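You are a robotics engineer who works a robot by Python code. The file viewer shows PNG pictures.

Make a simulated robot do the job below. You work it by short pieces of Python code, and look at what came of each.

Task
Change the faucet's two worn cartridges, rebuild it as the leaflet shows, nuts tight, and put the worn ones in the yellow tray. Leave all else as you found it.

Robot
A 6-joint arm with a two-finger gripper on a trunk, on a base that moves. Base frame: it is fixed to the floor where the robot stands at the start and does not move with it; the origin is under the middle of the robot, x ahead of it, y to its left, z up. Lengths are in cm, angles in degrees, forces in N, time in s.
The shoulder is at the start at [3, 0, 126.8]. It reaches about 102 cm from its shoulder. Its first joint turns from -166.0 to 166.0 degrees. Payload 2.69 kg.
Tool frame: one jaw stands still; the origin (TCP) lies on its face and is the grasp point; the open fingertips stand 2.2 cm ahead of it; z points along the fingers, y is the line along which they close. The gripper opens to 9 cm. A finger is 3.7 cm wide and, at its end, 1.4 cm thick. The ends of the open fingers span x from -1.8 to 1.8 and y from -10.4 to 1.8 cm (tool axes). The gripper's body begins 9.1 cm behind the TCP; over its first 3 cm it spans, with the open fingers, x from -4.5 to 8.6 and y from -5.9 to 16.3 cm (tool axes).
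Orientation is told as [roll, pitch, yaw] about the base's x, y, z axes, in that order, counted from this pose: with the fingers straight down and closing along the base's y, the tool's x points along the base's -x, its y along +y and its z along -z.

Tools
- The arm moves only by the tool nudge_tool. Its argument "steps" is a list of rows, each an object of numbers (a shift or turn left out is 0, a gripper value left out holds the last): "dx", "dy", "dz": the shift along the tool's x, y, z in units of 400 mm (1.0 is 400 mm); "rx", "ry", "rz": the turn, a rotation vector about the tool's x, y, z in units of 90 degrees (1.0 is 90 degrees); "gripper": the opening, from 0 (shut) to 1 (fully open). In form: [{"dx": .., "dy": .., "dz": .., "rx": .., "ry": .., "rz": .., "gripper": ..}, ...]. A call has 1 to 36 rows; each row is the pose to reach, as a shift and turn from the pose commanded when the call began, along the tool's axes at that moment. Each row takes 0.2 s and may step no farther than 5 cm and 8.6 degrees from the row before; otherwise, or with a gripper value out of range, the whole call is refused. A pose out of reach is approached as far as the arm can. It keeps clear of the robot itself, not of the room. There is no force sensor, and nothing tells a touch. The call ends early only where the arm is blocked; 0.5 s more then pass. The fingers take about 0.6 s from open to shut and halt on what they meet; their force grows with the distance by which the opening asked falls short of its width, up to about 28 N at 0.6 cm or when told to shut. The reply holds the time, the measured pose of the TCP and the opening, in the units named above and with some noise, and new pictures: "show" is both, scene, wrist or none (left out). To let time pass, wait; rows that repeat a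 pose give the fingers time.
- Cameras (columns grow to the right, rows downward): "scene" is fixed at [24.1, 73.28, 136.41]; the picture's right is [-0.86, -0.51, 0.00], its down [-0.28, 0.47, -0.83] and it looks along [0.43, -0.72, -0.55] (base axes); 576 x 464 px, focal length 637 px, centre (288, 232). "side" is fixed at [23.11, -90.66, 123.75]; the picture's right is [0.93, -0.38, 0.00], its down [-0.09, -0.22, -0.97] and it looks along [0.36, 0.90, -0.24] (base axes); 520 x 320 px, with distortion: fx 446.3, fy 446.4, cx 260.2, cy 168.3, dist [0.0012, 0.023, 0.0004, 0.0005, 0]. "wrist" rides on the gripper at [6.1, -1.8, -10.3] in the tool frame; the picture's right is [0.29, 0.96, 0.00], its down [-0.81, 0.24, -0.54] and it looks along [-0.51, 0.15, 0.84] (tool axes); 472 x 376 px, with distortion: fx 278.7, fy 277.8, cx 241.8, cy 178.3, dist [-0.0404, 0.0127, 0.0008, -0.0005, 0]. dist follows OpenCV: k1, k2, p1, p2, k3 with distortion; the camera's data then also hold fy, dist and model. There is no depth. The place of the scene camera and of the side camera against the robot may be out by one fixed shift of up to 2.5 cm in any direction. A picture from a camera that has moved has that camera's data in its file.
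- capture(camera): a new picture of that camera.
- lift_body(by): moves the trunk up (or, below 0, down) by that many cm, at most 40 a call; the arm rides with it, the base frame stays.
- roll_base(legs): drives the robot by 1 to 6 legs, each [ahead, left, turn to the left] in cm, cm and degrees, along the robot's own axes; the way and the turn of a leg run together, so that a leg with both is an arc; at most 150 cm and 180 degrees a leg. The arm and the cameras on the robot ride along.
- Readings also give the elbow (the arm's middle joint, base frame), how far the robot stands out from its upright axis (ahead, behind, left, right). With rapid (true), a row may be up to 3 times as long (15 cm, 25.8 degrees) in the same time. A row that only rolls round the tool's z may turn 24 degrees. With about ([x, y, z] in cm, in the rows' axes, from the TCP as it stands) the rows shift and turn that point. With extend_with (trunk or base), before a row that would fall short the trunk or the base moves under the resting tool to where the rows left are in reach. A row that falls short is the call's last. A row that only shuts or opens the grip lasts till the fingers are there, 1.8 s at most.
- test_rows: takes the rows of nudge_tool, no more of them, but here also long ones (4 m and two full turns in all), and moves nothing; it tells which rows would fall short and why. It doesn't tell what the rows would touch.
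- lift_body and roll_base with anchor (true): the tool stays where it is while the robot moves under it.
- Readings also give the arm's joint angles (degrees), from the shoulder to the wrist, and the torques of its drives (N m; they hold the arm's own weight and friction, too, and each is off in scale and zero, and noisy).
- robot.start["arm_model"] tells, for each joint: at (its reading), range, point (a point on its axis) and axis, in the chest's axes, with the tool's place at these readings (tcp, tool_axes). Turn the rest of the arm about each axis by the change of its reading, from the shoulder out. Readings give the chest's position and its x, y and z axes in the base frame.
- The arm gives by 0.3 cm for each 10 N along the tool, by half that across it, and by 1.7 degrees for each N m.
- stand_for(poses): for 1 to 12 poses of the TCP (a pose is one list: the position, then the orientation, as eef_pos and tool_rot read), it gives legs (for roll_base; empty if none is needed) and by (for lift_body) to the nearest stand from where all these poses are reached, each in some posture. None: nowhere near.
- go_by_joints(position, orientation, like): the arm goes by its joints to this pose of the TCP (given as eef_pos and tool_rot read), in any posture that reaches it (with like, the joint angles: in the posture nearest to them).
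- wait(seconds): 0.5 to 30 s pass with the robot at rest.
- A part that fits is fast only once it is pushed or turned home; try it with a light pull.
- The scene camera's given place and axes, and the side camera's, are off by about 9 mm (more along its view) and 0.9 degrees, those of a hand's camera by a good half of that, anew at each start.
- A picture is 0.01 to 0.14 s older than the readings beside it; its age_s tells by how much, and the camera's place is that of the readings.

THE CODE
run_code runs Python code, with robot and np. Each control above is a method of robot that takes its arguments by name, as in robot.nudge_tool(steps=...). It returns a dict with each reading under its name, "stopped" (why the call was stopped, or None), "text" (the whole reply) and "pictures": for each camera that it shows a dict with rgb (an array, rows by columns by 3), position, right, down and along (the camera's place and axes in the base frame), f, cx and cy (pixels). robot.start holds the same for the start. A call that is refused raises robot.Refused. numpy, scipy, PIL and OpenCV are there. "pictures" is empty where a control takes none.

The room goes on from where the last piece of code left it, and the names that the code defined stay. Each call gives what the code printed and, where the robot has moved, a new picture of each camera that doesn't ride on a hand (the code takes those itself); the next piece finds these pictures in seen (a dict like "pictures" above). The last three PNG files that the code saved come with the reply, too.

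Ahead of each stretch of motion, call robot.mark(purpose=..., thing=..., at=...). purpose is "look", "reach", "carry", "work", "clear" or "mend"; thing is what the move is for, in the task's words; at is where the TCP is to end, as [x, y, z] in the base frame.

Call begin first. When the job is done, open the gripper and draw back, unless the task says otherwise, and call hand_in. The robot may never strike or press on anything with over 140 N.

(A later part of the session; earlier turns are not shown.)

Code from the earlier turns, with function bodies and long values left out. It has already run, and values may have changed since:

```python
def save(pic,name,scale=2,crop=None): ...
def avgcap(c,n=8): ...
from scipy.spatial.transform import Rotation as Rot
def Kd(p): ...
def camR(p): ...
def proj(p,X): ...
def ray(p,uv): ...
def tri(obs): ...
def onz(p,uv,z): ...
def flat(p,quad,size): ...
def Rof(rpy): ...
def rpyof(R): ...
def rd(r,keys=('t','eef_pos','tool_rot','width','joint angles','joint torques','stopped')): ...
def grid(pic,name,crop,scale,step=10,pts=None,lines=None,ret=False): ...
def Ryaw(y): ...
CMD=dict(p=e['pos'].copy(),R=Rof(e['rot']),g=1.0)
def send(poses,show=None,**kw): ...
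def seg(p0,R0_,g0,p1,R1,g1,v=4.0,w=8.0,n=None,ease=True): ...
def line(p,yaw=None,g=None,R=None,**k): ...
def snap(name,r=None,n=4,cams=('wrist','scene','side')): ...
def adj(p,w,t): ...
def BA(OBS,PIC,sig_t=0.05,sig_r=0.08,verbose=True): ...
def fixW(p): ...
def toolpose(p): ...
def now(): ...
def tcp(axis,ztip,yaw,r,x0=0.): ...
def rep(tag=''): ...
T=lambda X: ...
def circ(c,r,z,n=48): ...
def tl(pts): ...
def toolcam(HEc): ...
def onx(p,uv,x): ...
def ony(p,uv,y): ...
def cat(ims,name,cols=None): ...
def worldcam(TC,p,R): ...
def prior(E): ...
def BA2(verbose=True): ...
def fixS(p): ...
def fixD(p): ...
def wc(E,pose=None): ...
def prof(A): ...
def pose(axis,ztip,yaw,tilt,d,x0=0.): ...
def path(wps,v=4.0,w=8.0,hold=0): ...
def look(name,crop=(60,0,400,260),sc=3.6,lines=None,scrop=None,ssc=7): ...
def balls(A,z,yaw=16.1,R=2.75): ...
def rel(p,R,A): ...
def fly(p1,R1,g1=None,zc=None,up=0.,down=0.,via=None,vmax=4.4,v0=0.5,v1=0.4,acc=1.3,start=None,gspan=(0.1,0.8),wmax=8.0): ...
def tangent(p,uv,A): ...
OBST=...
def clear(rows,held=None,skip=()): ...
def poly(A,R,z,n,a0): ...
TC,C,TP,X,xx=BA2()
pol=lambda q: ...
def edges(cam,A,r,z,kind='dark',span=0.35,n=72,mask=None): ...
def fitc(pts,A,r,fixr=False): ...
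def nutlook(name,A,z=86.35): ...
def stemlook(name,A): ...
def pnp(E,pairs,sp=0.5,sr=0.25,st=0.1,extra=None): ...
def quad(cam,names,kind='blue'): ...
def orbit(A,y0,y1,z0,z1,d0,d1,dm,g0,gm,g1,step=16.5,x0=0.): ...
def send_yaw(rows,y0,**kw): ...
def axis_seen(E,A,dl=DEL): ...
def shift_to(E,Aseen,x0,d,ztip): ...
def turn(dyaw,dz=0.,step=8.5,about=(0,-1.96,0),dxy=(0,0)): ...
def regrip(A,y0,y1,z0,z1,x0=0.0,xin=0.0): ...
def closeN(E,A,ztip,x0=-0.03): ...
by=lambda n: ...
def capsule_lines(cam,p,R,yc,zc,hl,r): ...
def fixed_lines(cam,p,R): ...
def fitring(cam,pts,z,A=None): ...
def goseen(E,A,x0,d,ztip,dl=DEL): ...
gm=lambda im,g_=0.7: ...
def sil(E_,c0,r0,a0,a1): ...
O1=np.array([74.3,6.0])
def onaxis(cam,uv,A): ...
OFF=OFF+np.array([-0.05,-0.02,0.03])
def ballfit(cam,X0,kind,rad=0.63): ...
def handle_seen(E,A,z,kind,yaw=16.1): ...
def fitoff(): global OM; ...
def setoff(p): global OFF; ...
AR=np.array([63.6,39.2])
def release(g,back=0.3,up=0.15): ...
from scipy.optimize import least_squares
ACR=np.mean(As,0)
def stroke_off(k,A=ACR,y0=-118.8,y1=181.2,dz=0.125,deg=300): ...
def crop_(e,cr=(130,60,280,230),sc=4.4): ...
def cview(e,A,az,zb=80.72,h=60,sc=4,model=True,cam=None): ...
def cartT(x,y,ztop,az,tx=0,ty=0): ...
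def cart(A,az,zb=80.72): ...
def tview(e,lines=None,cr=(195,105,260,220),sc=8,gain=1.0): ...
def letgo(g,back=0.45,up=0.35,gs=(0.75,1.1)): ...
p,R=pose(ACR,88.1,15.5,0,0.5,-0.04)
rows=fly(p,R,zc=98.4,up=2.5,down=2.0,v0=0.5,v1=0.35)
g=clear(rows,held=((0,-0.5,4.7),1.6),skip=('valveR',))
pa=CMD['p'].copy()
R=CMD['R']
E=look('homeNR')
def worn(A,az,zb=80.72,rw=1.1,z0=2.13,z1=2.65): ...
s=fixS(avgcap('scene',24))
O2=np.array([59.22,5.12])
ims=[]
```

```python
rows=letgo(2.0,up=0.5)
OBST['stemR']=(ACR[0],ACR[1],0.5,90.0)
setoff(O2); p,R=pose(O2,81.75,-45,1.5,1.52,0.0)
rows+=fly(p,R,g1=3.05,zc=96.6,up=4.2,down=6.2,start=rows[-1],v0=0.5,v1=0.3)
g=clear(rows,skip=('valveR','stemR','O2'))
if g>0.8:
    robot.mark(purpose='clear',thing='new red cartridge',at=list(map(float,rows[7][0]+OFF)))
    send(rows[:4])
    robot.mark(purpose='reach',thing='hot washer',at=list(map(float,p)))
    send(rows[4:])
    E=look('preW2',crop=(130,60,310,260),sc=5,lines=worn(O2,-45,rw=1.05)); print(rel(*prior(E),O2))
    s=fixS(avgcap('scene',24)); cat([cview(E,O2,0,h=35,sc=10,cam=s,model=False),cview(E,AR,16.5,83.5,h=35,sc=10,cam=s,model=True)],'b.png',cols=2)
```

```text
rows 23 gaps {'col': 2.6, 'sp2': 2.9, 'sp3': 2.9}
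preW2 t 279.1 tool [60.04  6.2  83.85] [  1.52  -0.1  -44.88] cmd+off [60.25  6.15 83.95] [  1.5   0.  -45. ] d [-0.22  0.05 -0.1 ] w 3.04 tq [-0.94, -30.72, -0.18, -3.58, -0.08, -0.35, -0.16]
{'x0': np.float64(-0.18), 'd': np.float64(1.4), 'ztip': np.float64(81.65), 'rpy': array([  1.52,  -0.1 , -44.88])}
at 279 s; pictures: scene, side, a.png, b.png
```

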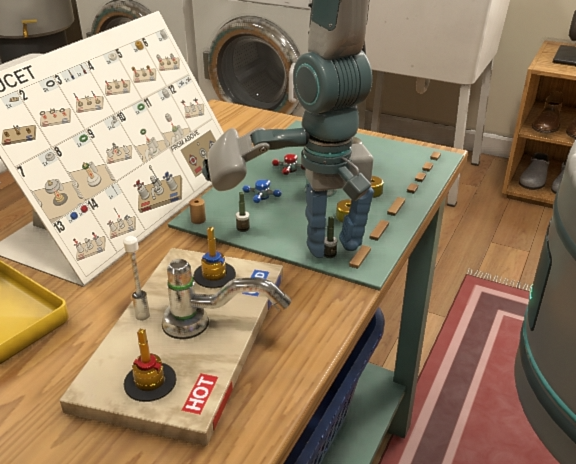

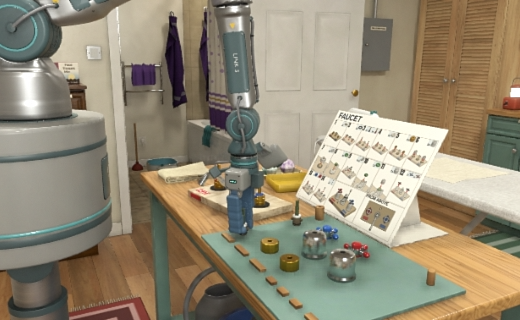

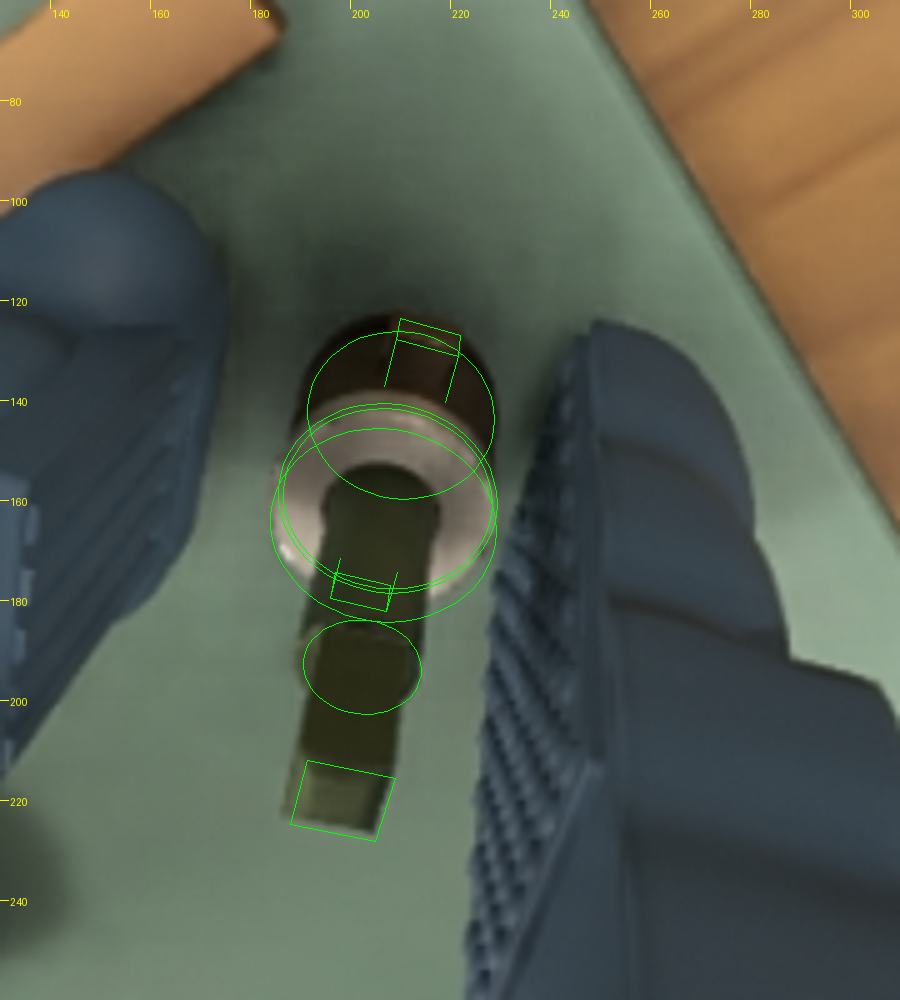

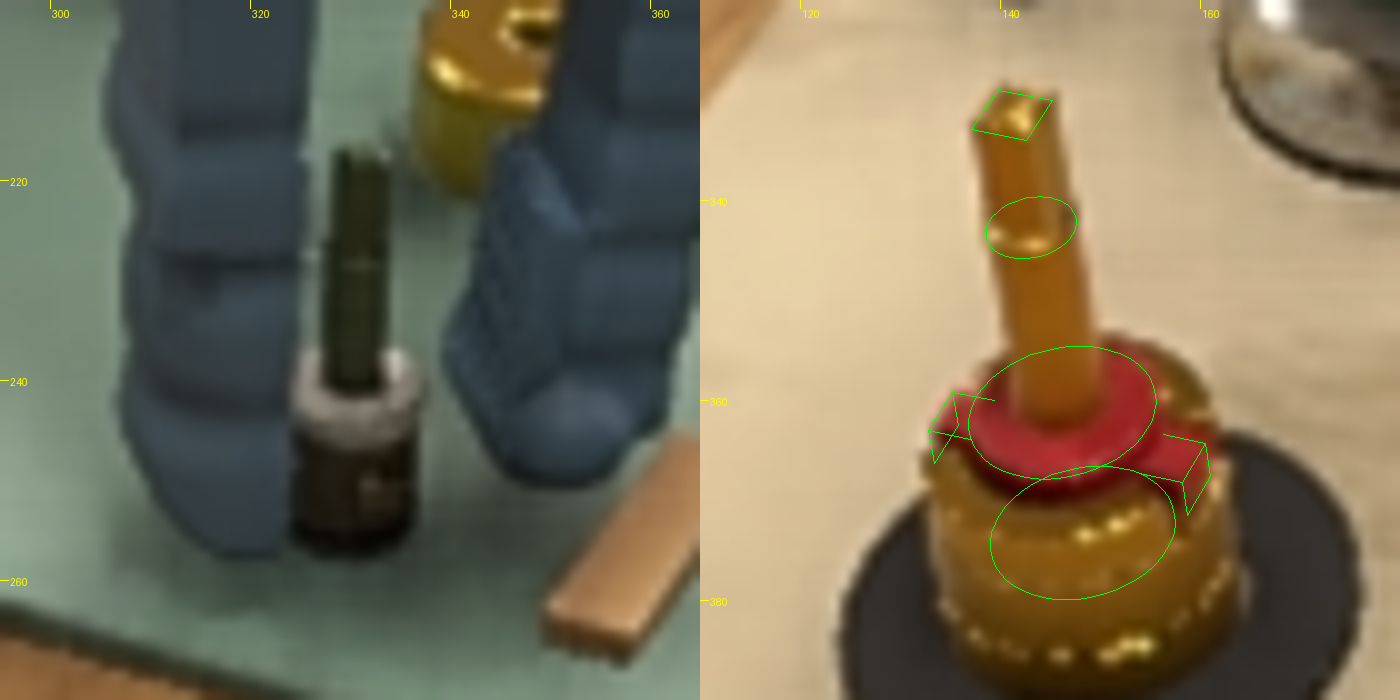

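```python
def sphere_outline(cam,c,r,n=40):
    v=np.array(c)-cam['position']; L=np.linalg.norm(v); v/=L; a=np.cross(v,[0.3,0.2,1]); a/=np.linalg.norm(a); b=np.cross(v,a)
    rr=r*np.sqrt(1-(r/L)**2); cc=np.array(c)-v*r*r/L; t=np.linspace(0,2*np.pi,n)
    return proj(cam,cc+rr*(np.outer(np.cos(t),a)+np.outer(np.sin(t),b)))
pp,RR=prior(E); wv=E['width']
caps=[pp+RR@np.array([x,-(wv+0.95),0.82]) for x in (0.9,-0.9)]
tip=[pp+RR@np.array(q) for q in ((1.5,0,2.2),(-1.5,0,2.2),(-1.5,0,-1),(1.5,0,-1),(1.5,0,2.2))]
def gain(cam,gm_=1.8):
    c=dict(cam); c['rgb']=np.clip(255*(cam['rgb']/255.)**(1/gm_),0,255).astype(np.uint8); return c
sg=gain(s); cr=(302,208,368,266)
i1=grid(sg,None,cr,12,10,ret=True); i2=grid(sg,None,cr,12,10,lines=[sphere_outline(s,c,0.95) for c in caps]+[proj(s,np.array(tip))]+[proj(s,l) for l in worn(O2,-45,rw=1.05)[-2:]],ret=True)
cat([i1,i2],'a.png',cols=2)
w=gain(wc(E)); w['rgb']=gain(avgcap('wrist',16))['rgb']
grid(w,'b.png',(100,70,270,240),6,10,lines=[sphere_outline(w,c,0.95) for c in caps]+[proj(w,np.array(tip))]+[proj(w,l) for l in worn(O2,-45,rw=1.05)[-2:]])
print(caps)
```

```text
[array([56.6 ,  4.02, 82.93]), array([57.88,  2.75, 82.93])]
at 279 s; pictures: a.png, b.png
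```

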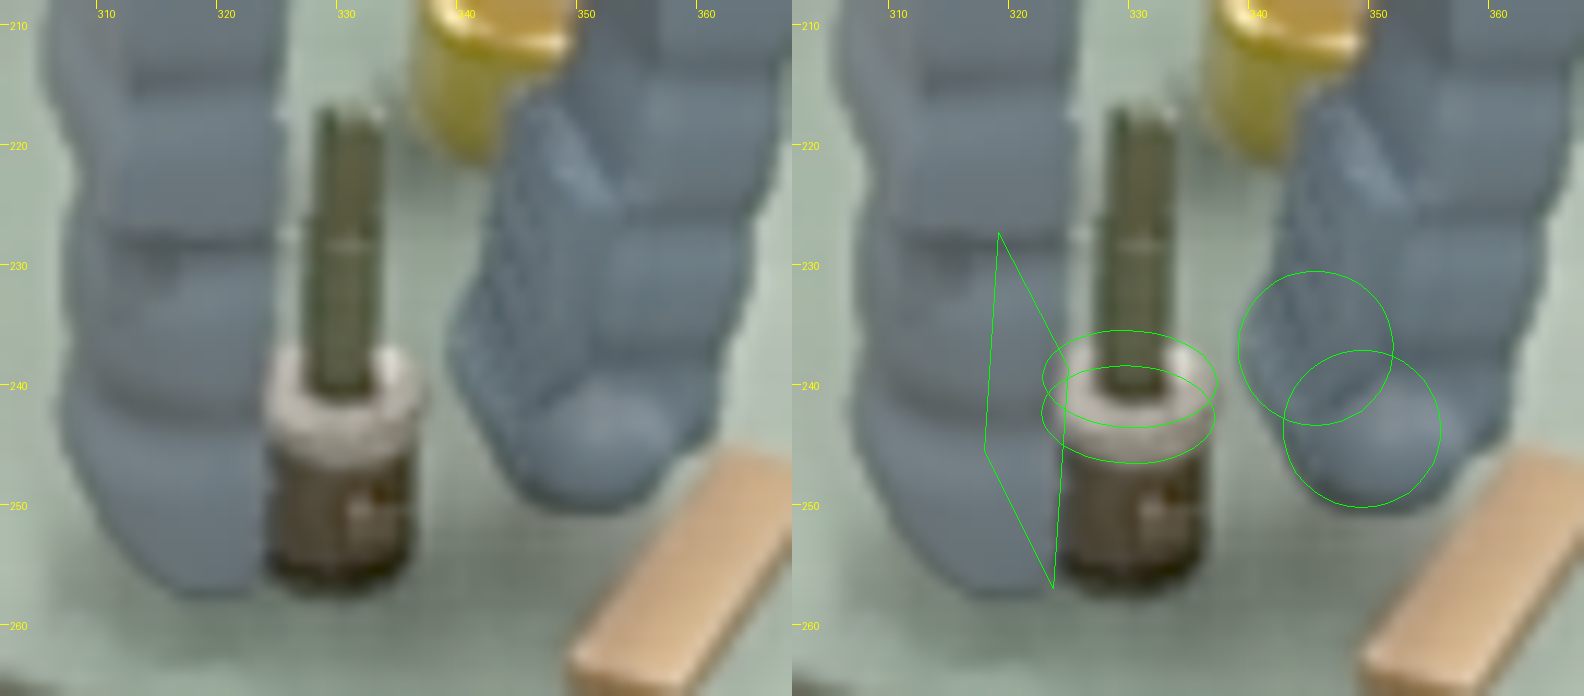

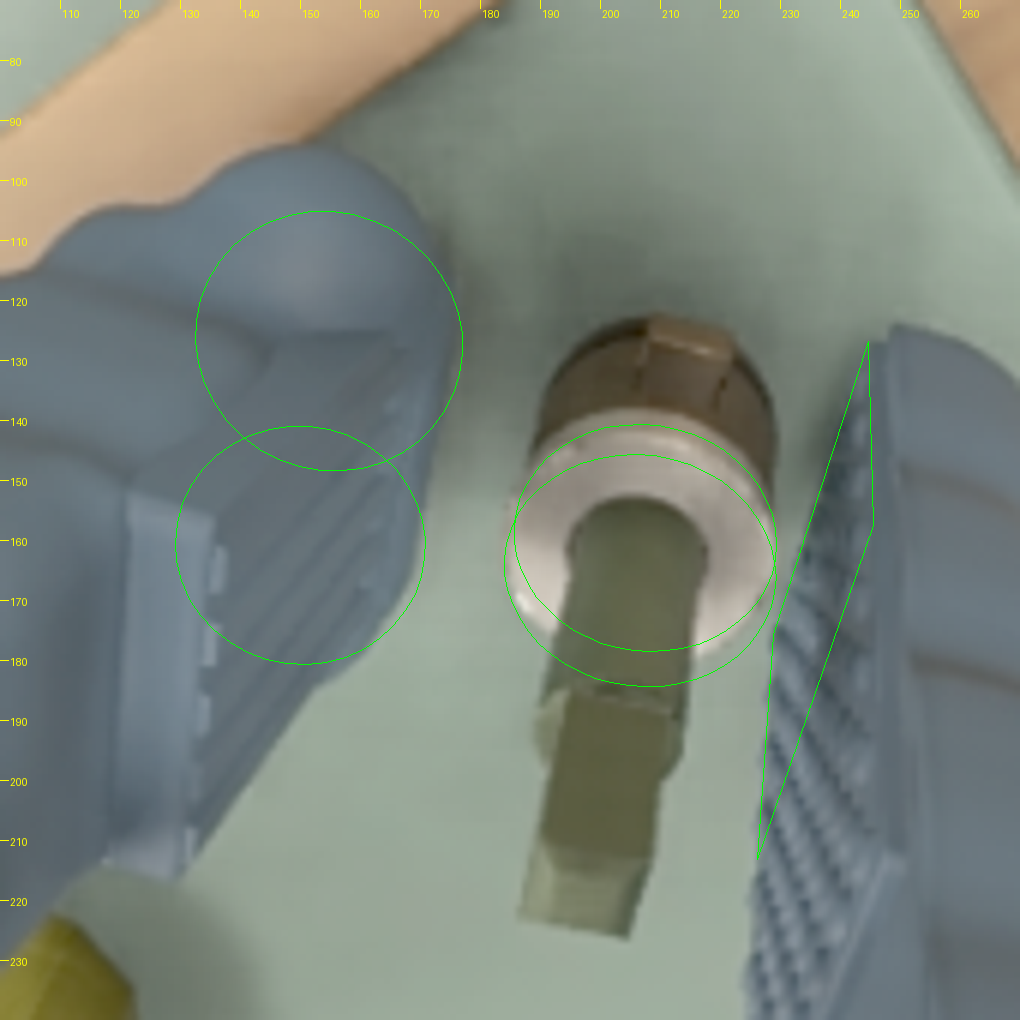

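```python
R=CMD['R']; pa=CMD['p'].copy(); dv=Ryaw(-45)@np.array([-0.05,-0.27,0.0]); p1=pa+dv; print(dv)
send([(pa+dv*0.6,R,2.7/9),(p1,R,2.35/9),(p1,R,2.35/9),(p1,R,1.8/9),(p1,R,1.8/9)])
E=look('gripW2',crop=(130,60,310,260),sc=5); print(rel(*prior(E),O2))
s=fixS(avgcap('scene',24)); w=gain(wc(E)); w['rgb']=gain(avgcap('wrist',16))['rgb']
grid(gain(s),'b.png',cr,12,10); grid(w,'a.png',(120,70,270,240),6,10)
```

```text
[-0.16 -0.23  0.  ]
gripW2 t 280.4 tool [60.06  5.97 83.84] [  1.34   0.15 -44.92] cmd+off [60.1   5.93 83.95] [  1.5   0.  -45. ] d [-0.04  0.04 -0.11] w 1.98 tq [-0.05, -29.87, -0.47, -3.57, -0.05, -0.25, -0.21]
{'x0': np.float64(-0.01), 'd': np.float64(1.25), 'ztip': np.float64(81.64), 'rpy': array([  1.34,   0.15, -44.92])}
at 280 s; pictures: scene, side, b.png, a.png
```

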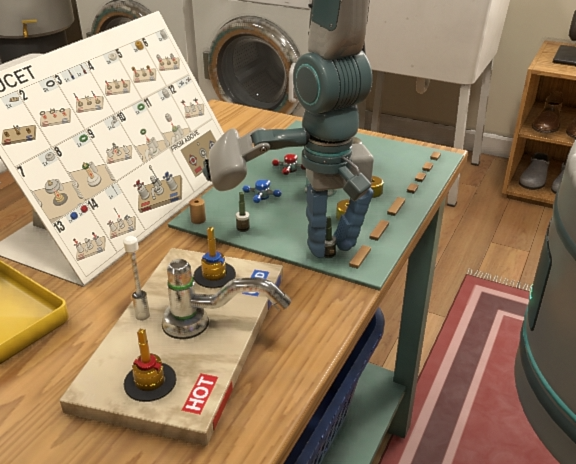

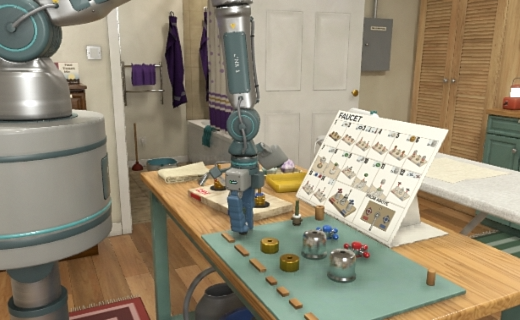

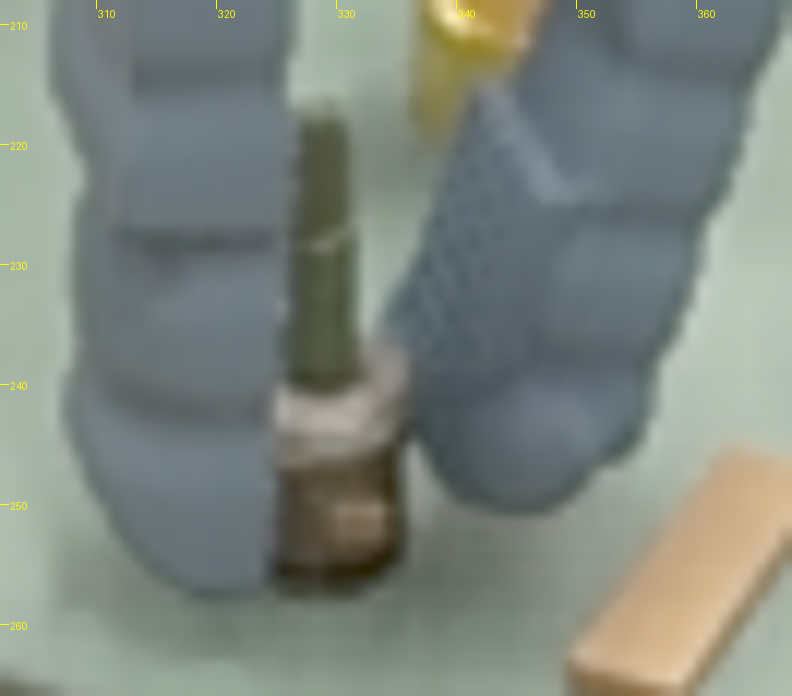

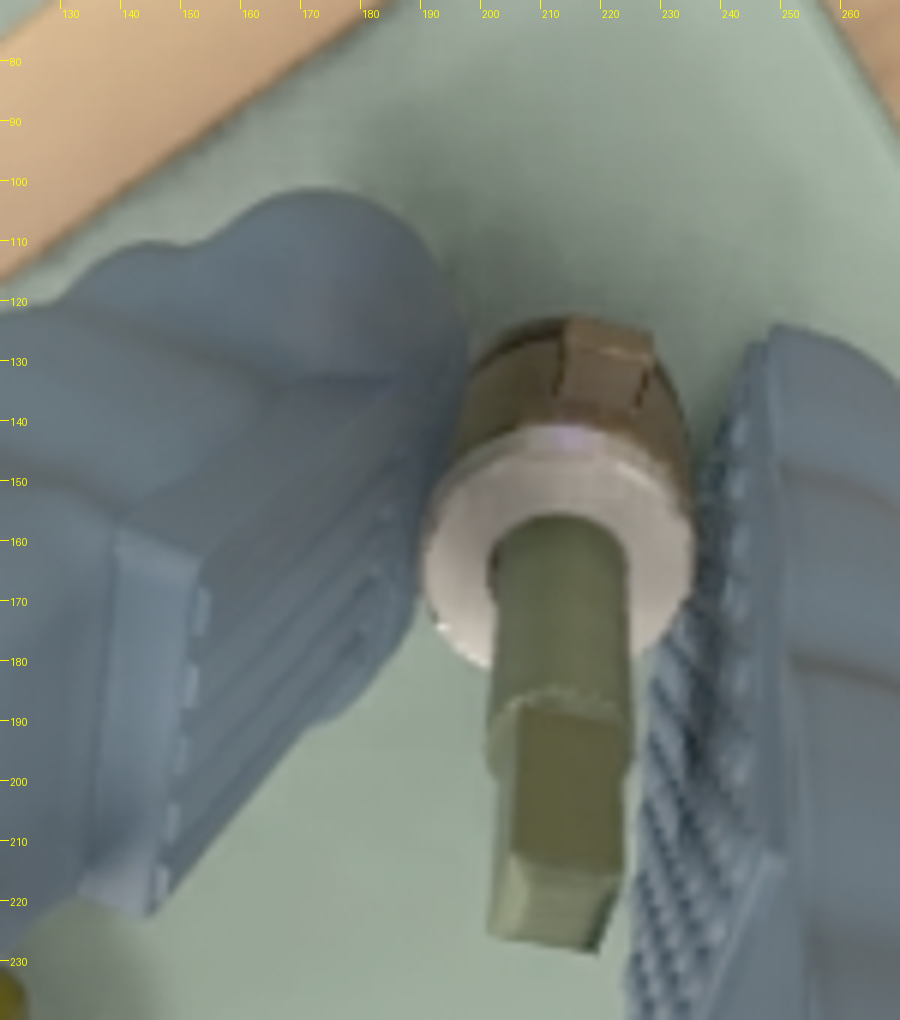

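```python
R=CMD['R']; pa=CMD['p'].copy(); dv=Ryaw(-45)@np.array([0,-0.08,0.0])
robot.mark(purpose='carry',thing='hot washer',at=list(map(float,pose(ACR,85.4,-45,1.5,1.1,0)[0])))
send([(pa+dv*f+[0,0,z],R,CMD['g']) for f,z in ((0.5,0.2),(1,0.55),(1,1.0))])
E=look('pullW2',crop=(130,60,310,260),sc=5); print(rel(*prior(E),O2))
s=fixS(avgcap('scene',24)); w=gain(wc(E)); w['rgb']=gain(avgcap('wrist',16))['rgb']
grid(gain(s),'b.png',cr,12,10); grid(w,'a.png',(120,70,270,240),6,10)
```

```text
pullW2 t 281.3 tool [59.91  5.9  84.76] [  1.32   0.08 -45.  ] cmd+off [60.04  5.87 84.95] [  1.5   0.  -45. ] d [-0.13  0.03 -0.19] w 1.98 tq [-0.81, -30.33, 0.16, -3.48, -0.16, -0.36, -0.23]
{'x0': np.float64(-0.07), 'd': np.float64(1.09), 'ztip': np.float64(82.56), 'rpy': array([  1.32,   0.08, -45.  ])}
at 281 s; pictures: scene, side, b.png, a.png
```

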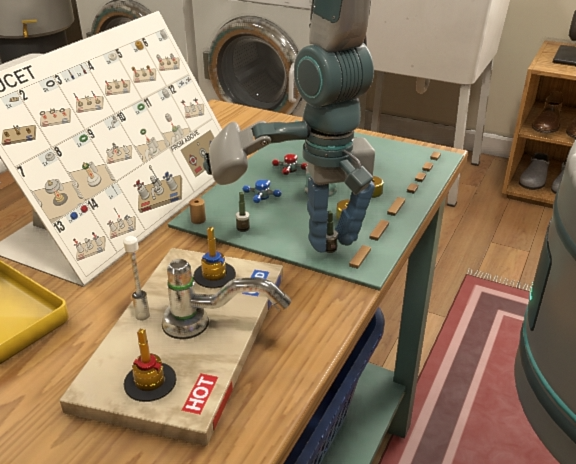

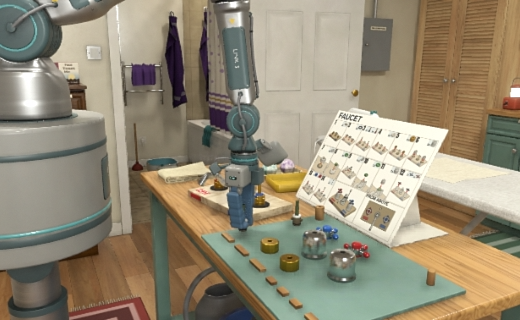

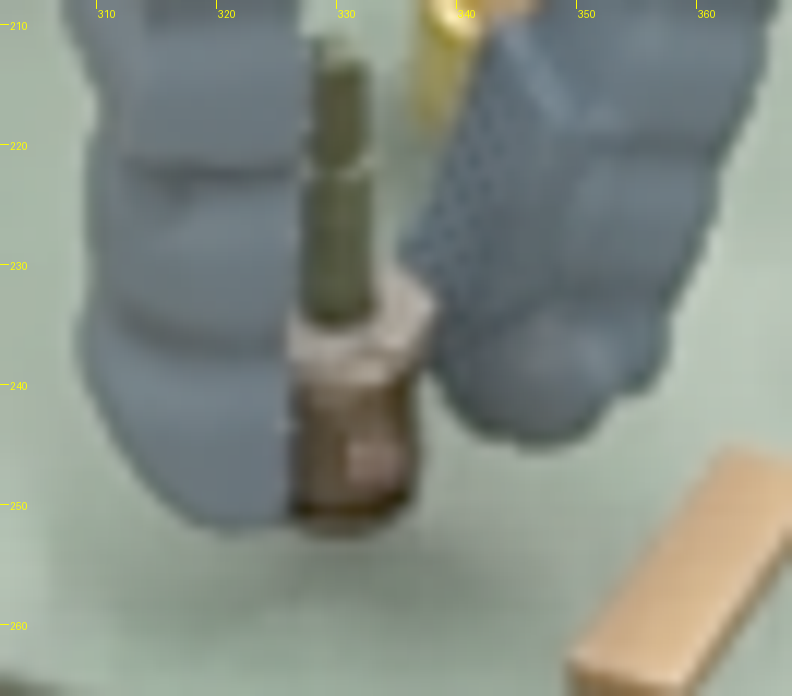

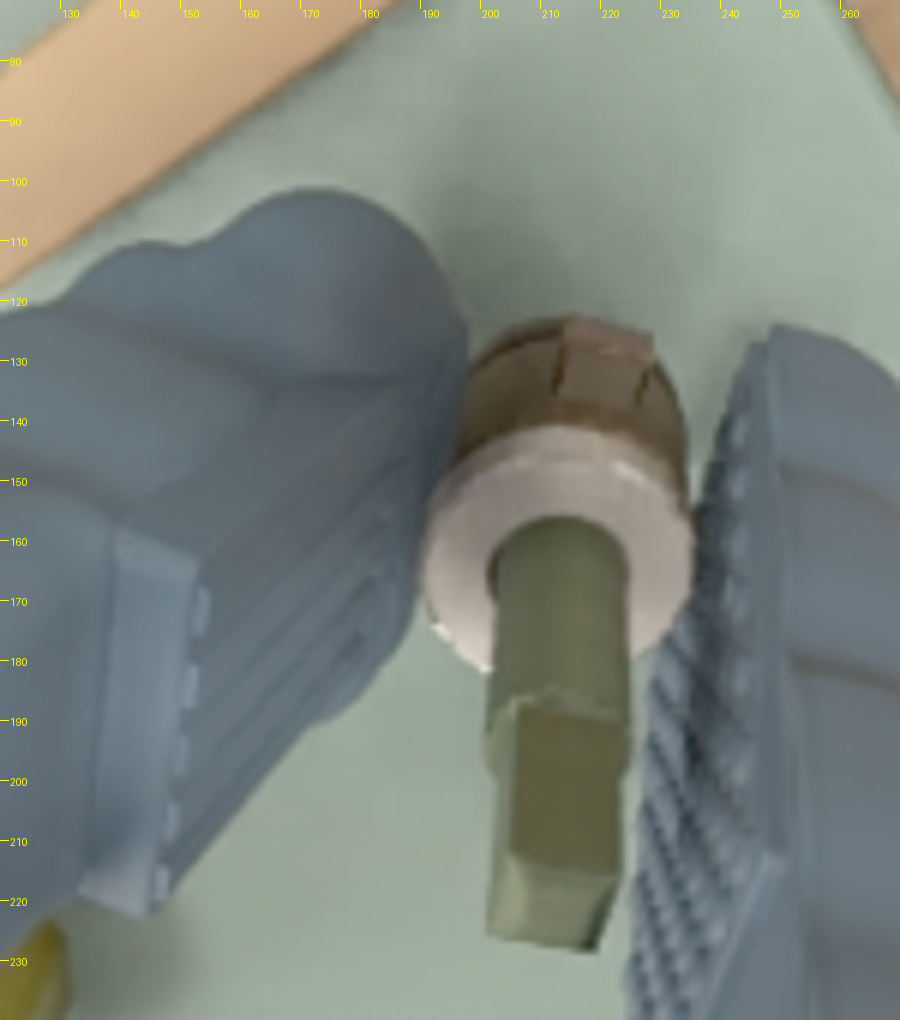

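```python
pp,RR=prior(E)
w=gain(wc(E)); w['rgb']=gain(avgcap('wrist',24))['rgb']; sg=gain(fixS(avgcap('scene',32)))
def T2W(q): return pp+np.atleast_2d(q)@RR.T
def washerT(x,y,z,tx,rw=1.03,h=0.5):
    Rr=Rot.from_euler('x',tx,degrees=True).as_matrix(); return [circ((0,0),r_,dz)@Rr.T+[x,y,z] for r_,dz in ((rw,-h/2),(rw,h/2),(0.54,-h/2))]
def show(capT,rc,Wm,Cm):
    caps=[T2W([x,capT[1],capT[2]])[0] for x in (capT[0],-capT[0])]
    Ls=[T2W(l) for l in Wm+Cm]
    cr=(312,204,362,258)
    i1=grid(sg,None,cr,15,10,ret=True); i2=grid(sg,None,cr,15,10,lines=[sphere_outline(sg,c,rc) for c in caps]+[proj(sg,l) for l in Ls],ret=True)
    cat([i1,i2],'a.png',cols=2)
    grid(w,'b.png',(130,90,260,240),7,10,lines=[sphere_outline(w,c,rc) for c in caps]+[proj(w,l) for l in Ls])
show((1.3,-2.95,0.72),0.98,washerT(-0.1,-1.08,0.55,12),cartT(-0.1,-1.0,-3.45,-3,tx=-1.5)[:4])
```

```text
at 281 s; pictures: a.png, b.png
```

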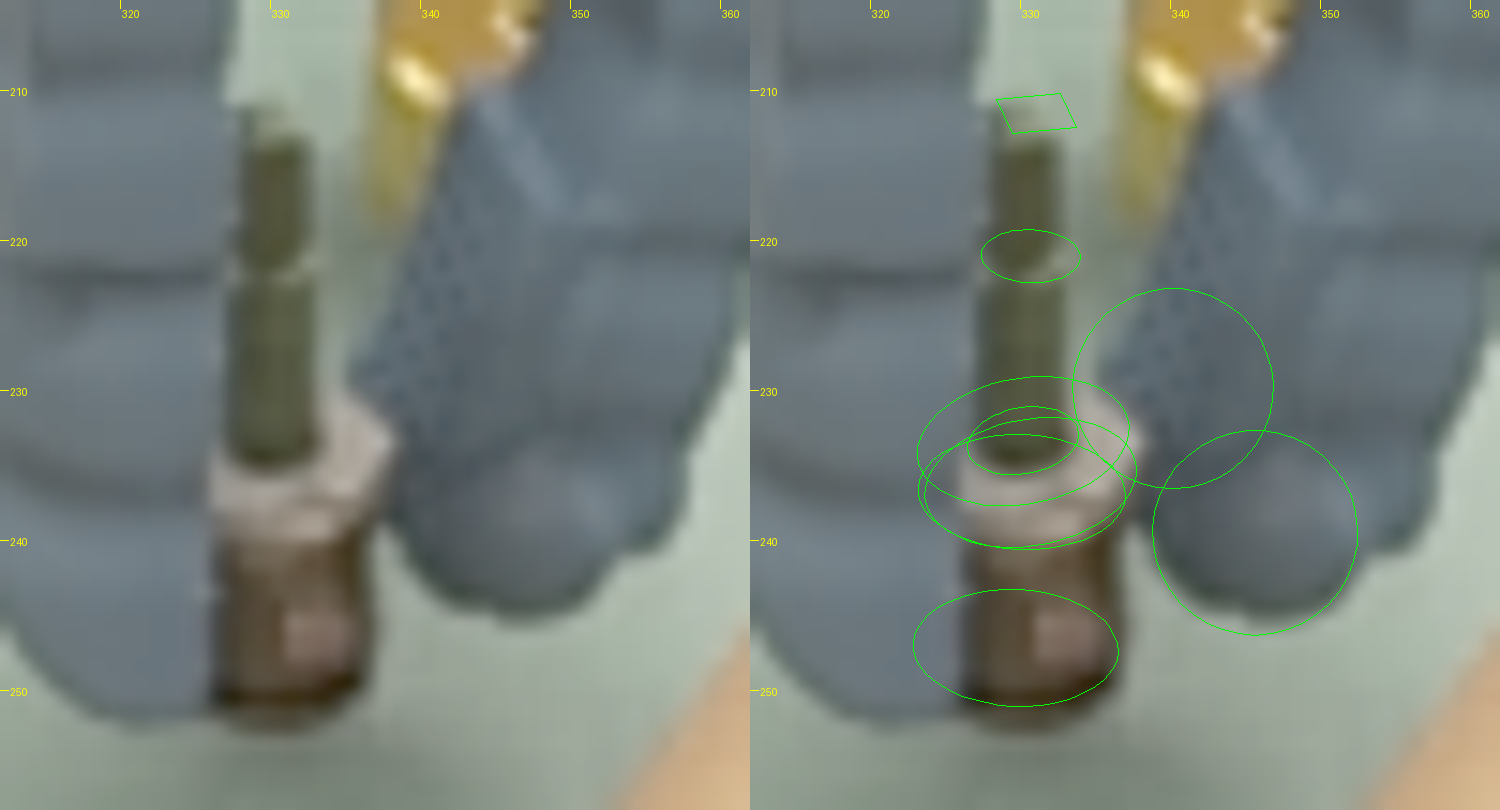

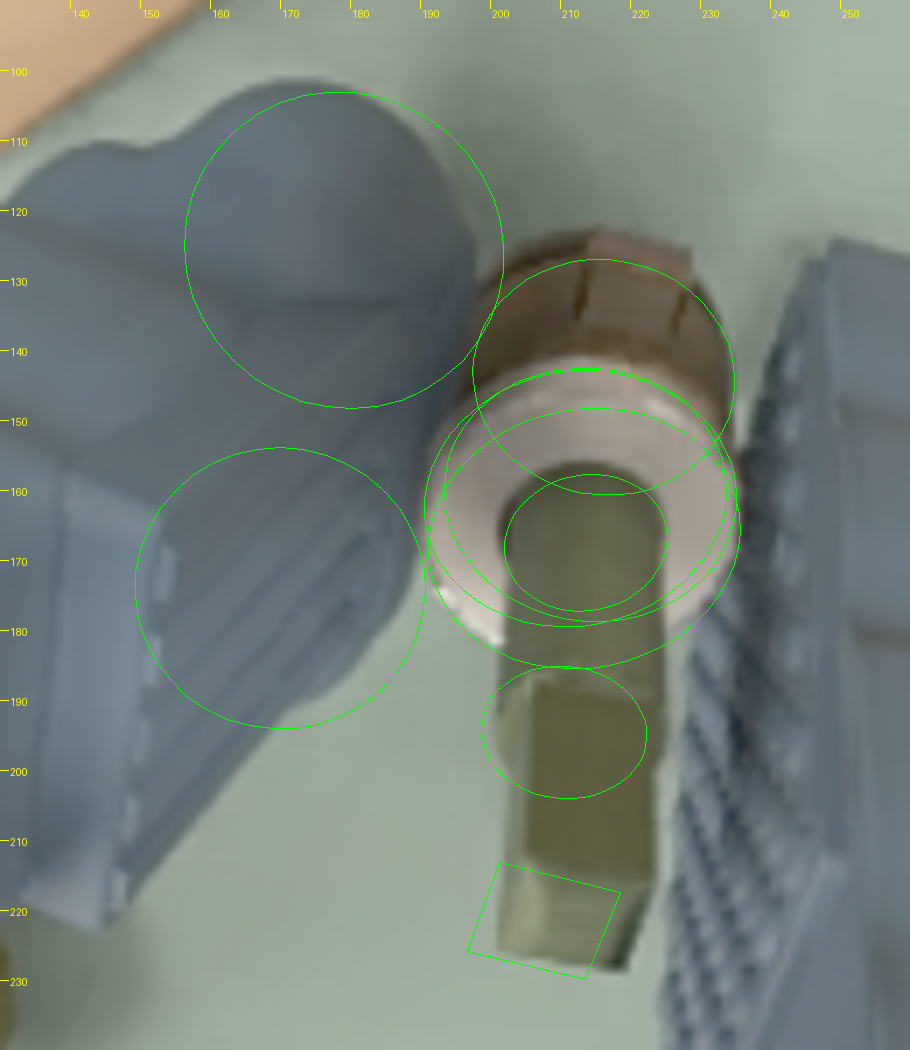

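```python
from scipy.ndimage import map_coordinates, gaussian_filter
def radial_edges(cam,c,r0,r1,angs,sign=1,ch=None):
    im=cam['rgb'].astype(float); g=im.mean(2) if ch is None else im@np.array(ch)
    out=[]
    for a in np.radians(angs):
        rr=np.arange(r0,r1,0.1); u=c[0]+rr*np.cos(a); v=c[1]+rr*np.sin(a)
        pr=map_coordinates(g,[v-0.5,u-0.5],order=3); d=sign*np.gradient(gaussian_filter(pr,3)); k=np.argmax(d); out.append((u[k],v[k],d[k]))
    return np.array(out)
ew=radial_edges(w,(174,124),18,28,np.arange(-130,-20,6),ch=(0.2,1,-0.2))
es=radial_edges(sg,(345.4,238.6),4.5,9,np.arange(50,170,8),ch=(0.2,1,-0.2))
i1=grid(w,None,(140,90,210,150),9,10,pts=ew[:,:2],ret=True); i2=grid(sg,None,(330,222,366,252),18,10,pts=es[:,:2],ret=True); cat([i1,i2],'a.png',cols=2)
def res(x):
    c=T2W(x[:3])[0]; o=[]
    for cam,e_ in ((w,ew),(sg,es)):
        for u in e_[:,:2]:
            o_,v=ray(cam,u); v=v/np.linalg.norm(v); dd=c-o_; o.append(np.linalg.norm(dd-(dd@v)*v)-x[3])
    return np.array(o)
f=least_squares(res,[1.3,-3.1,0.7,0.95],loss='soft_l1',f_scale=0.03); print(f.x,np.std(res(f.x)))
f2=least_squares(lambda x:res(x)[:len(ew)]*1.0,[1.3,-3.1,0.7,0.95]); print('wrist only',f2.x, 'cam',TC['position'])
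for r_ in (0.8,0.9,1.0,1.1):
    f3=least_squares(lambda x:res(np.r_[x,r_])[:len(ew)],[1.3,-3.1,0.7]); print(r_,f3.x,np.std(f3.fun))
```

```text
[ 1.06 -3.16  0.42  1.27] 0.03621314134213848
wrist only [  6.54  -1.68 -10.79   0.  ] cam [  6.54  -1.68 -10.79]
0.8 [ 2.05 -3.01 -0.8 ] 0.004997894629054935
0.9 [ 1.49 -3.18  0.45] 0.005622631453974875
1.0 [ 0.93 -3.34  1.7 ] 0.006247368284833673
1.1 [ 0.36 -3.51  2.95] 0.006872105112382508
at 281 s; pictures: a.png
```

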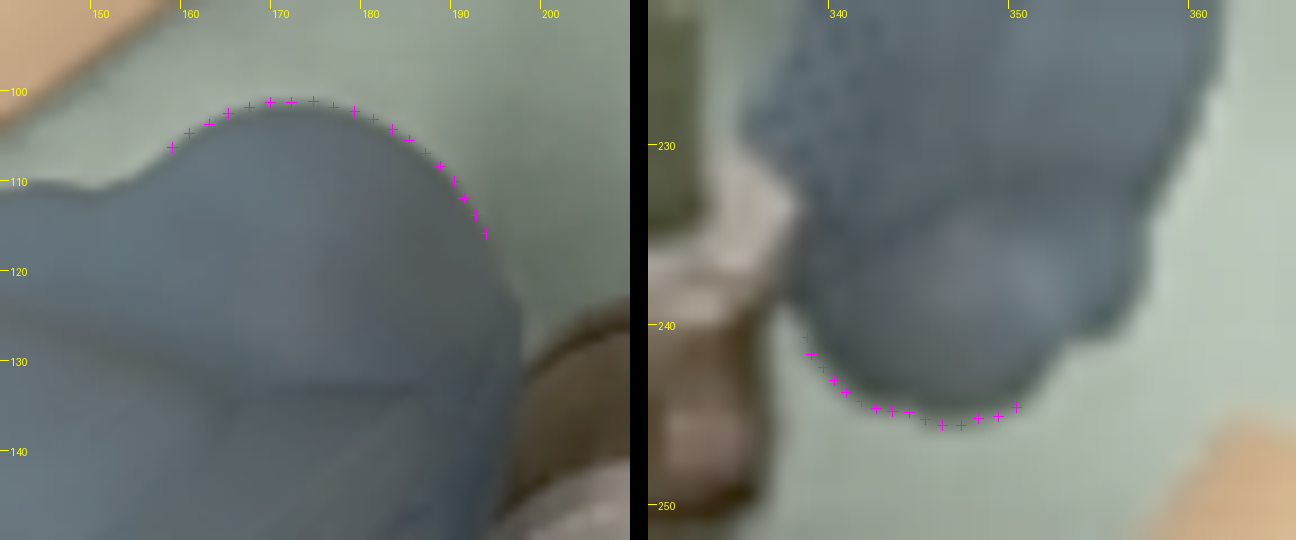

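```python
tc=dict(TC); tc['rgb']=gain(avgcap('wrist',24),2.4)['rgb']
grid(tc,'a.png',(130,105,215,230),9,10)
def onx(cam,uv,x):
    o,v=ray(cam,uv); return o+v*(x-o[0])/v[0]
for x in (1.4,1.5,1.6): print('near',x,onx(TC,(197.8,123.5),x),'far',onx(TC,(188.5,172),-x))
def W2T(q): return (np.atleast_2d(q)-pp)@RR
for uvw,uvs in (((197.8,123.5),(337.7,238.5)),((188.5,172),(335,229.5)),((153.5,163),(349.3,218.2)),((145,222),(344,209.3))):
    o1,v1=ray(w,uvw); o2,v2=ray(sg,uvs); t=np.linalg.lstsq(np.c_[v1,-v2],o2-o1,rcond=None)[0]; print(W2T(o1+v1*t[0]),W2T(o2+v2*t[1]))
# fixed pad corners for reference
print('fixed tip near',onx(TC,(245.5,126.5),1.5),onx(TC,(248,124),1.5))
```

```text
near 1.4 [ 1.4  -2.23  1.29] far [-1.4  -2.15  1.44]
near 1.5 [ 1.5  -2.22  1.06] far [-1.5  -2.16  1.6 ]
near 1.6 [ 1.6  -2.21  0.82] far [-1.6  -2.16  1.75]
[[ 1.84 -2.18  0.27]] [[ 1.58 -1.63  0.18]]
[[-0.59 -2.1   0.19]] [[-0.69 -1.92  0.13]]
[[ 1.48 -3.13 -2.98]] [[ 1.49 -3.15 -2.98]]
[[-1.24 -3.15 -2.89]] [[-1.18 -3.24 -2.85]]
fixed tip near [1.5  0.04 2.29] [1.5  0.18 2.72]
at 281 s; pictures: a.png
```

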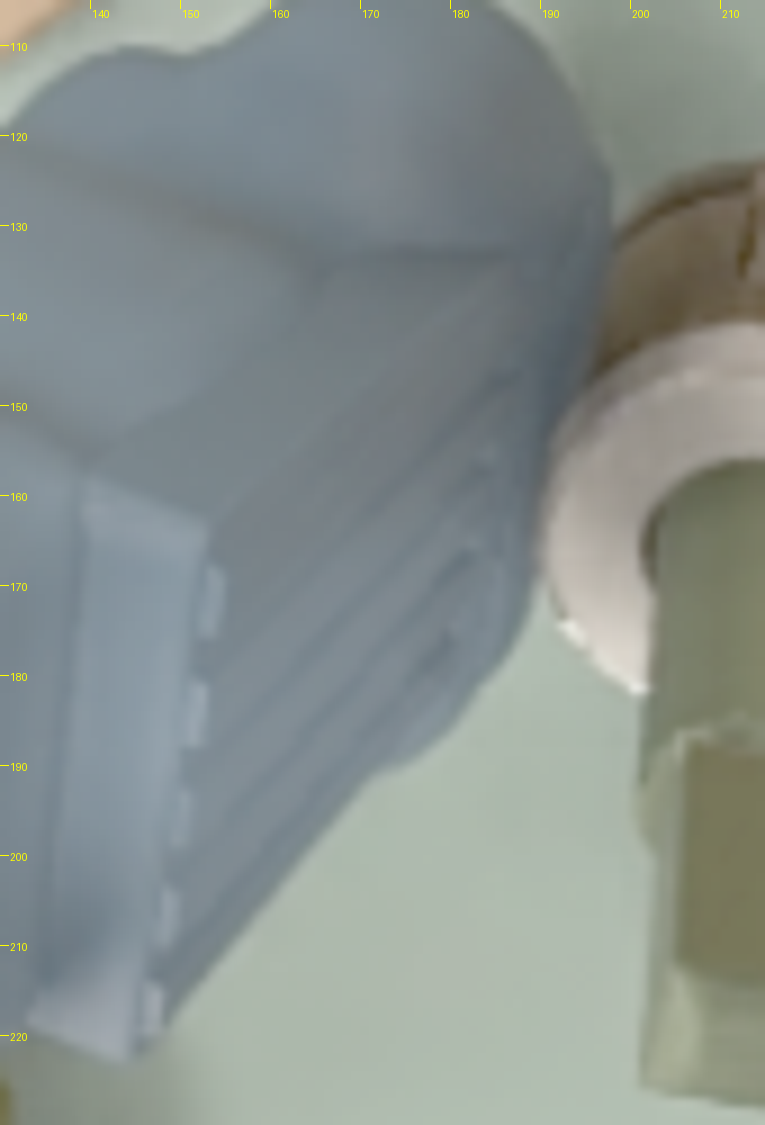

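```python
tc2=dict(TC); tc2['rgb']=w['rgb']
ef=radial_edges(tc2,(168,170),15,26,np.r_[np.arange(0,30,5),np.arange(55,80,5)],ch=(0.2,1,-0.2))
def res2(x,dx=0):
    o=[]
    for sgn,e_ in ((1,ew),(-1,ef)):
        c=np.array([sgn*x[0]+dx,x[1],x[2]])
        for u in e_[:,:2]:
            o_,v=ray(TC,u); v=v/np.linalg.norm(v); dd=c-o_; o.append(np.linalg.norm(dd-(dd@v)*v)-x[3])
    return np.array(o)
for dx in (-0.05,0,0.05):
    f=least_squares(lambda x:res2(x,dx),[1.3,-3.1,0.7,0.95],loss='soft_l1',f_scale=0.02); print(dx,f.x,np.std(f.fun))
f=least_squares(res2,[1.3,-3.1,0.7,0.95],loss='soft_l1',f_scale=0.02)
grid(tc2,'a.png',(135,95,215,205),9,10,pts=np.r_[ew[:,:2],ef[:,:2]],lines=[sphere_outline(TC,[s_*f.x[0],f.x[1],f.x[2]],f.x[3]) for s_ in (1,-1)])
x=f.x
show((x[0],x[1],x[2]),x[3],washerT(-0.05,-1.08,0.68,3,rw=1.04),cartT(-0.03,-0.93,-3.38,-3,tx=-2.5)[:4]); 
grid(tc2,'c.png',(135,95,215,205),9,10,pts=np.r_[ew[:,:2],ef[:,:2]],lines=[sphere_outline(TC,[s_*f.x[0],f.x[1],f.x[2]],f.x[3]) for s_ in (1,-1)])
```

```text
-0.05 [ 1.13 -3.24  0.88  1.12] 0.02292305804341749
0 [ 1.12 -3.23  0.79  1.11] 0.02274834440707926
0.05 [ 1.11 -3.21  0.7   1.1 ] 0.022573642876340352
at 281 s; pictures: a.png, b.png, c.png
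```

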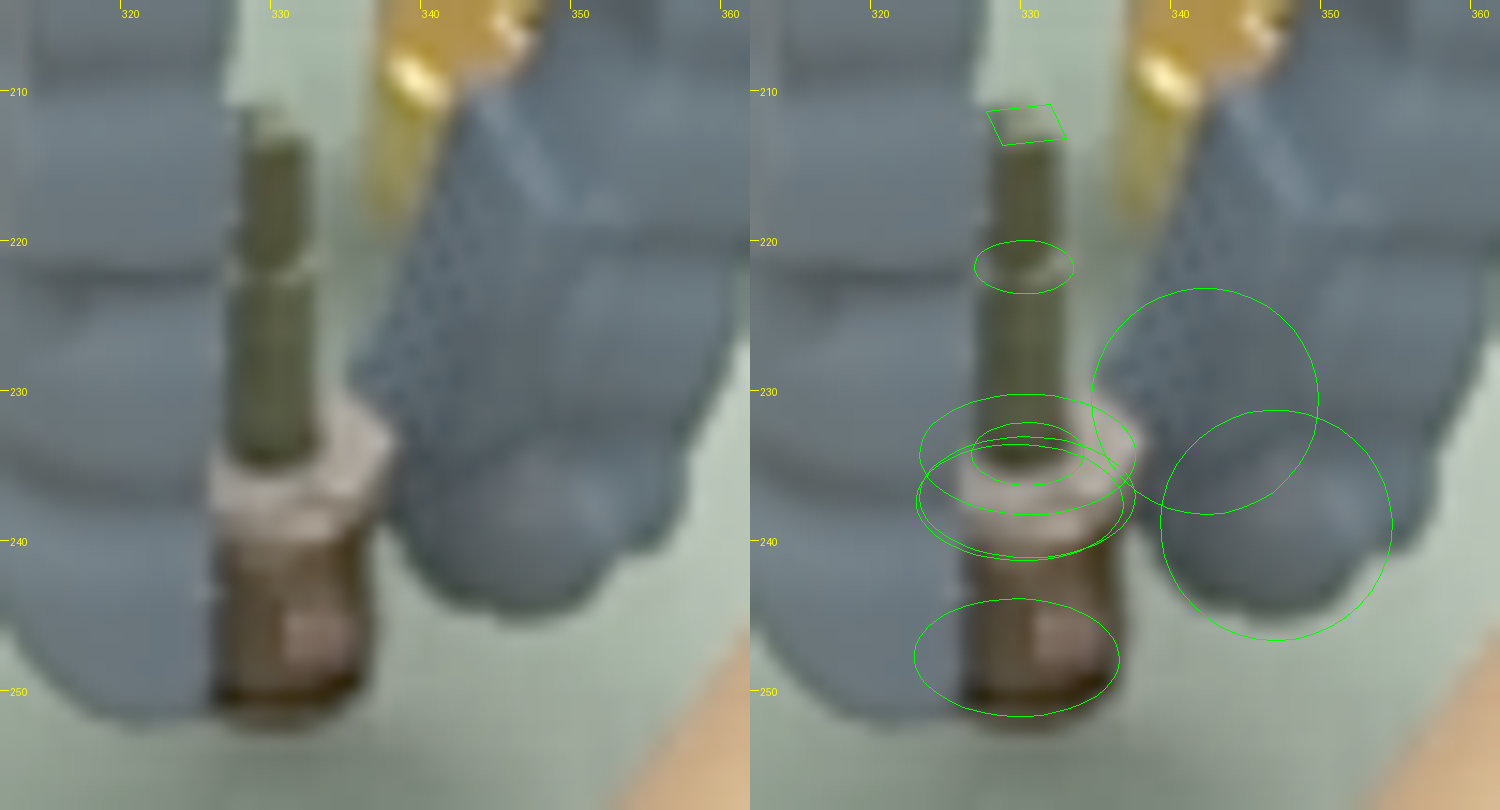

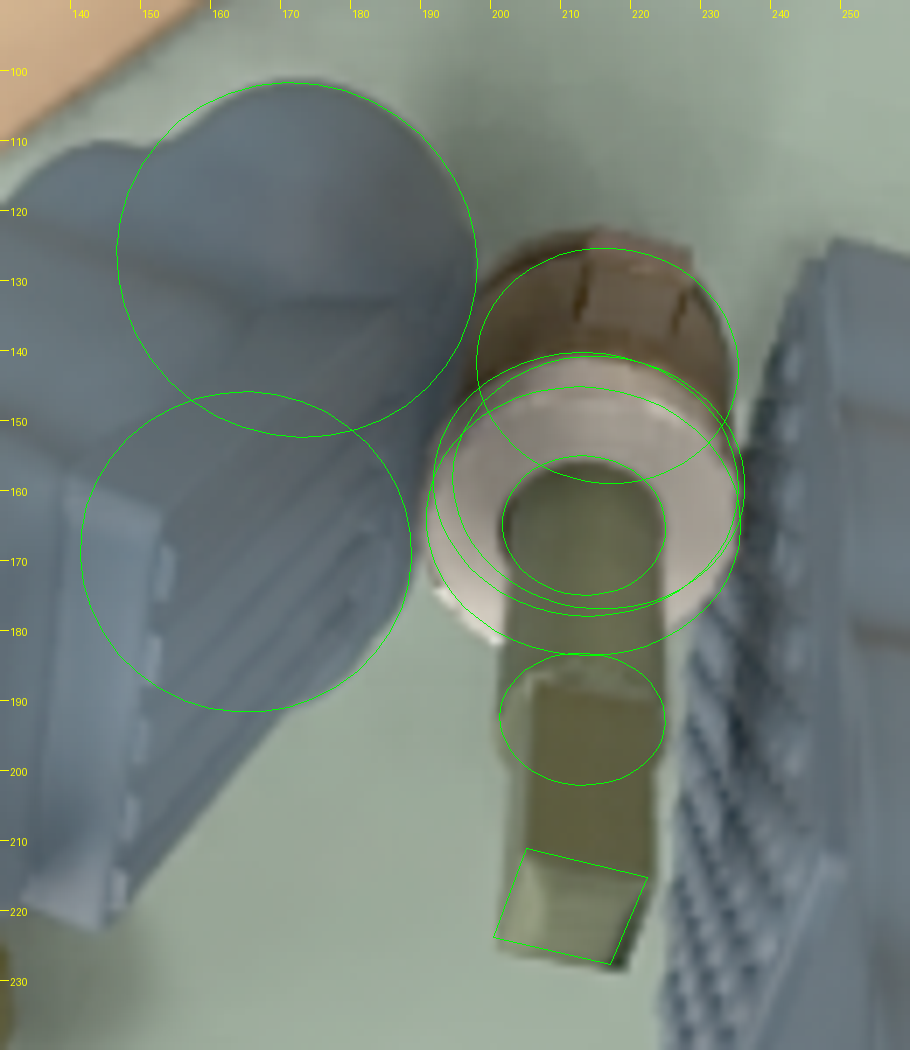

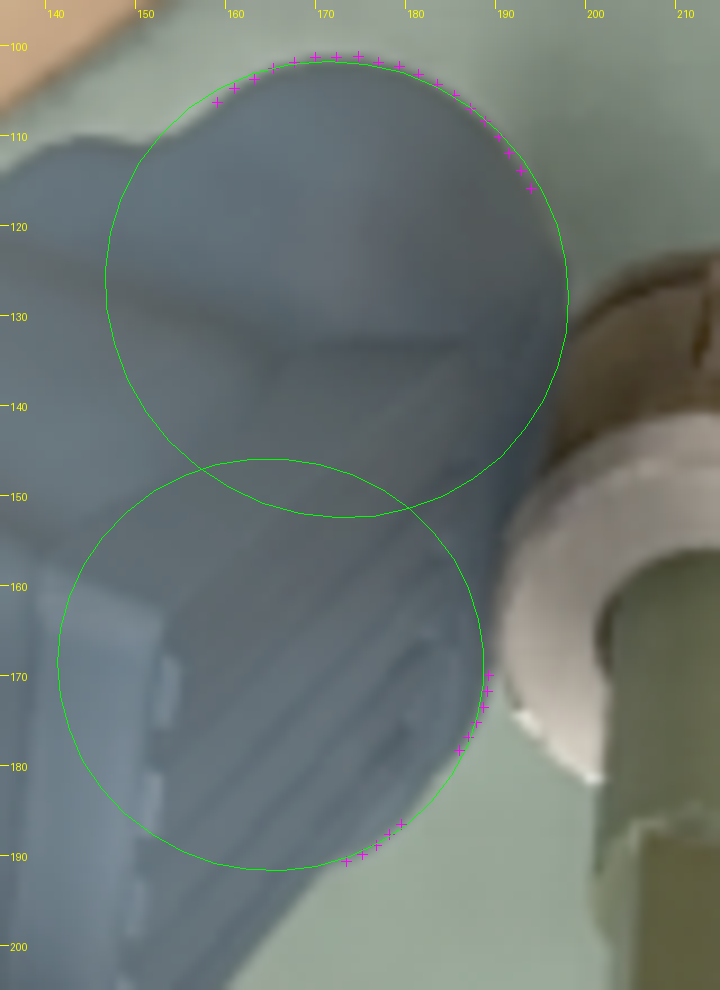

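```python
def zoom(e,c,h=34,sc=8,gm_=2.2):
    t=dict(TC); im=e['wrist']['rgb'].astype(float); cr=(c[0]-h,c[1]-h-10,c[0]+h,c[1]+h)
    sub=im[cr[1]:cr[3],cr[0]:cr[2]]; lo,hi=np.percentile(sub,0.5),np.percentile(sub,99.5)
    t['rgb']=(255*np.clip((im-lo)/(hi-lo),0,1)**(1/gm_)).astype(np.uint8); return grid(t,None,cr,sc,10,ret=True)
E['wrist']['rgb']=avgcap('wrist',24)['rgb']
cat([zoom(by('O2free'),(217,143)),zoom(by('preW2'),(206,162)),zoom(E,(212,163)),zoom(by('O1free'),(221,145)),zoom(by('preW'),(212,150)),zoom(by('gripW'),(218,150))],'a.png',cols=3)
```

```text
at 281 s; pictures: a.png
```

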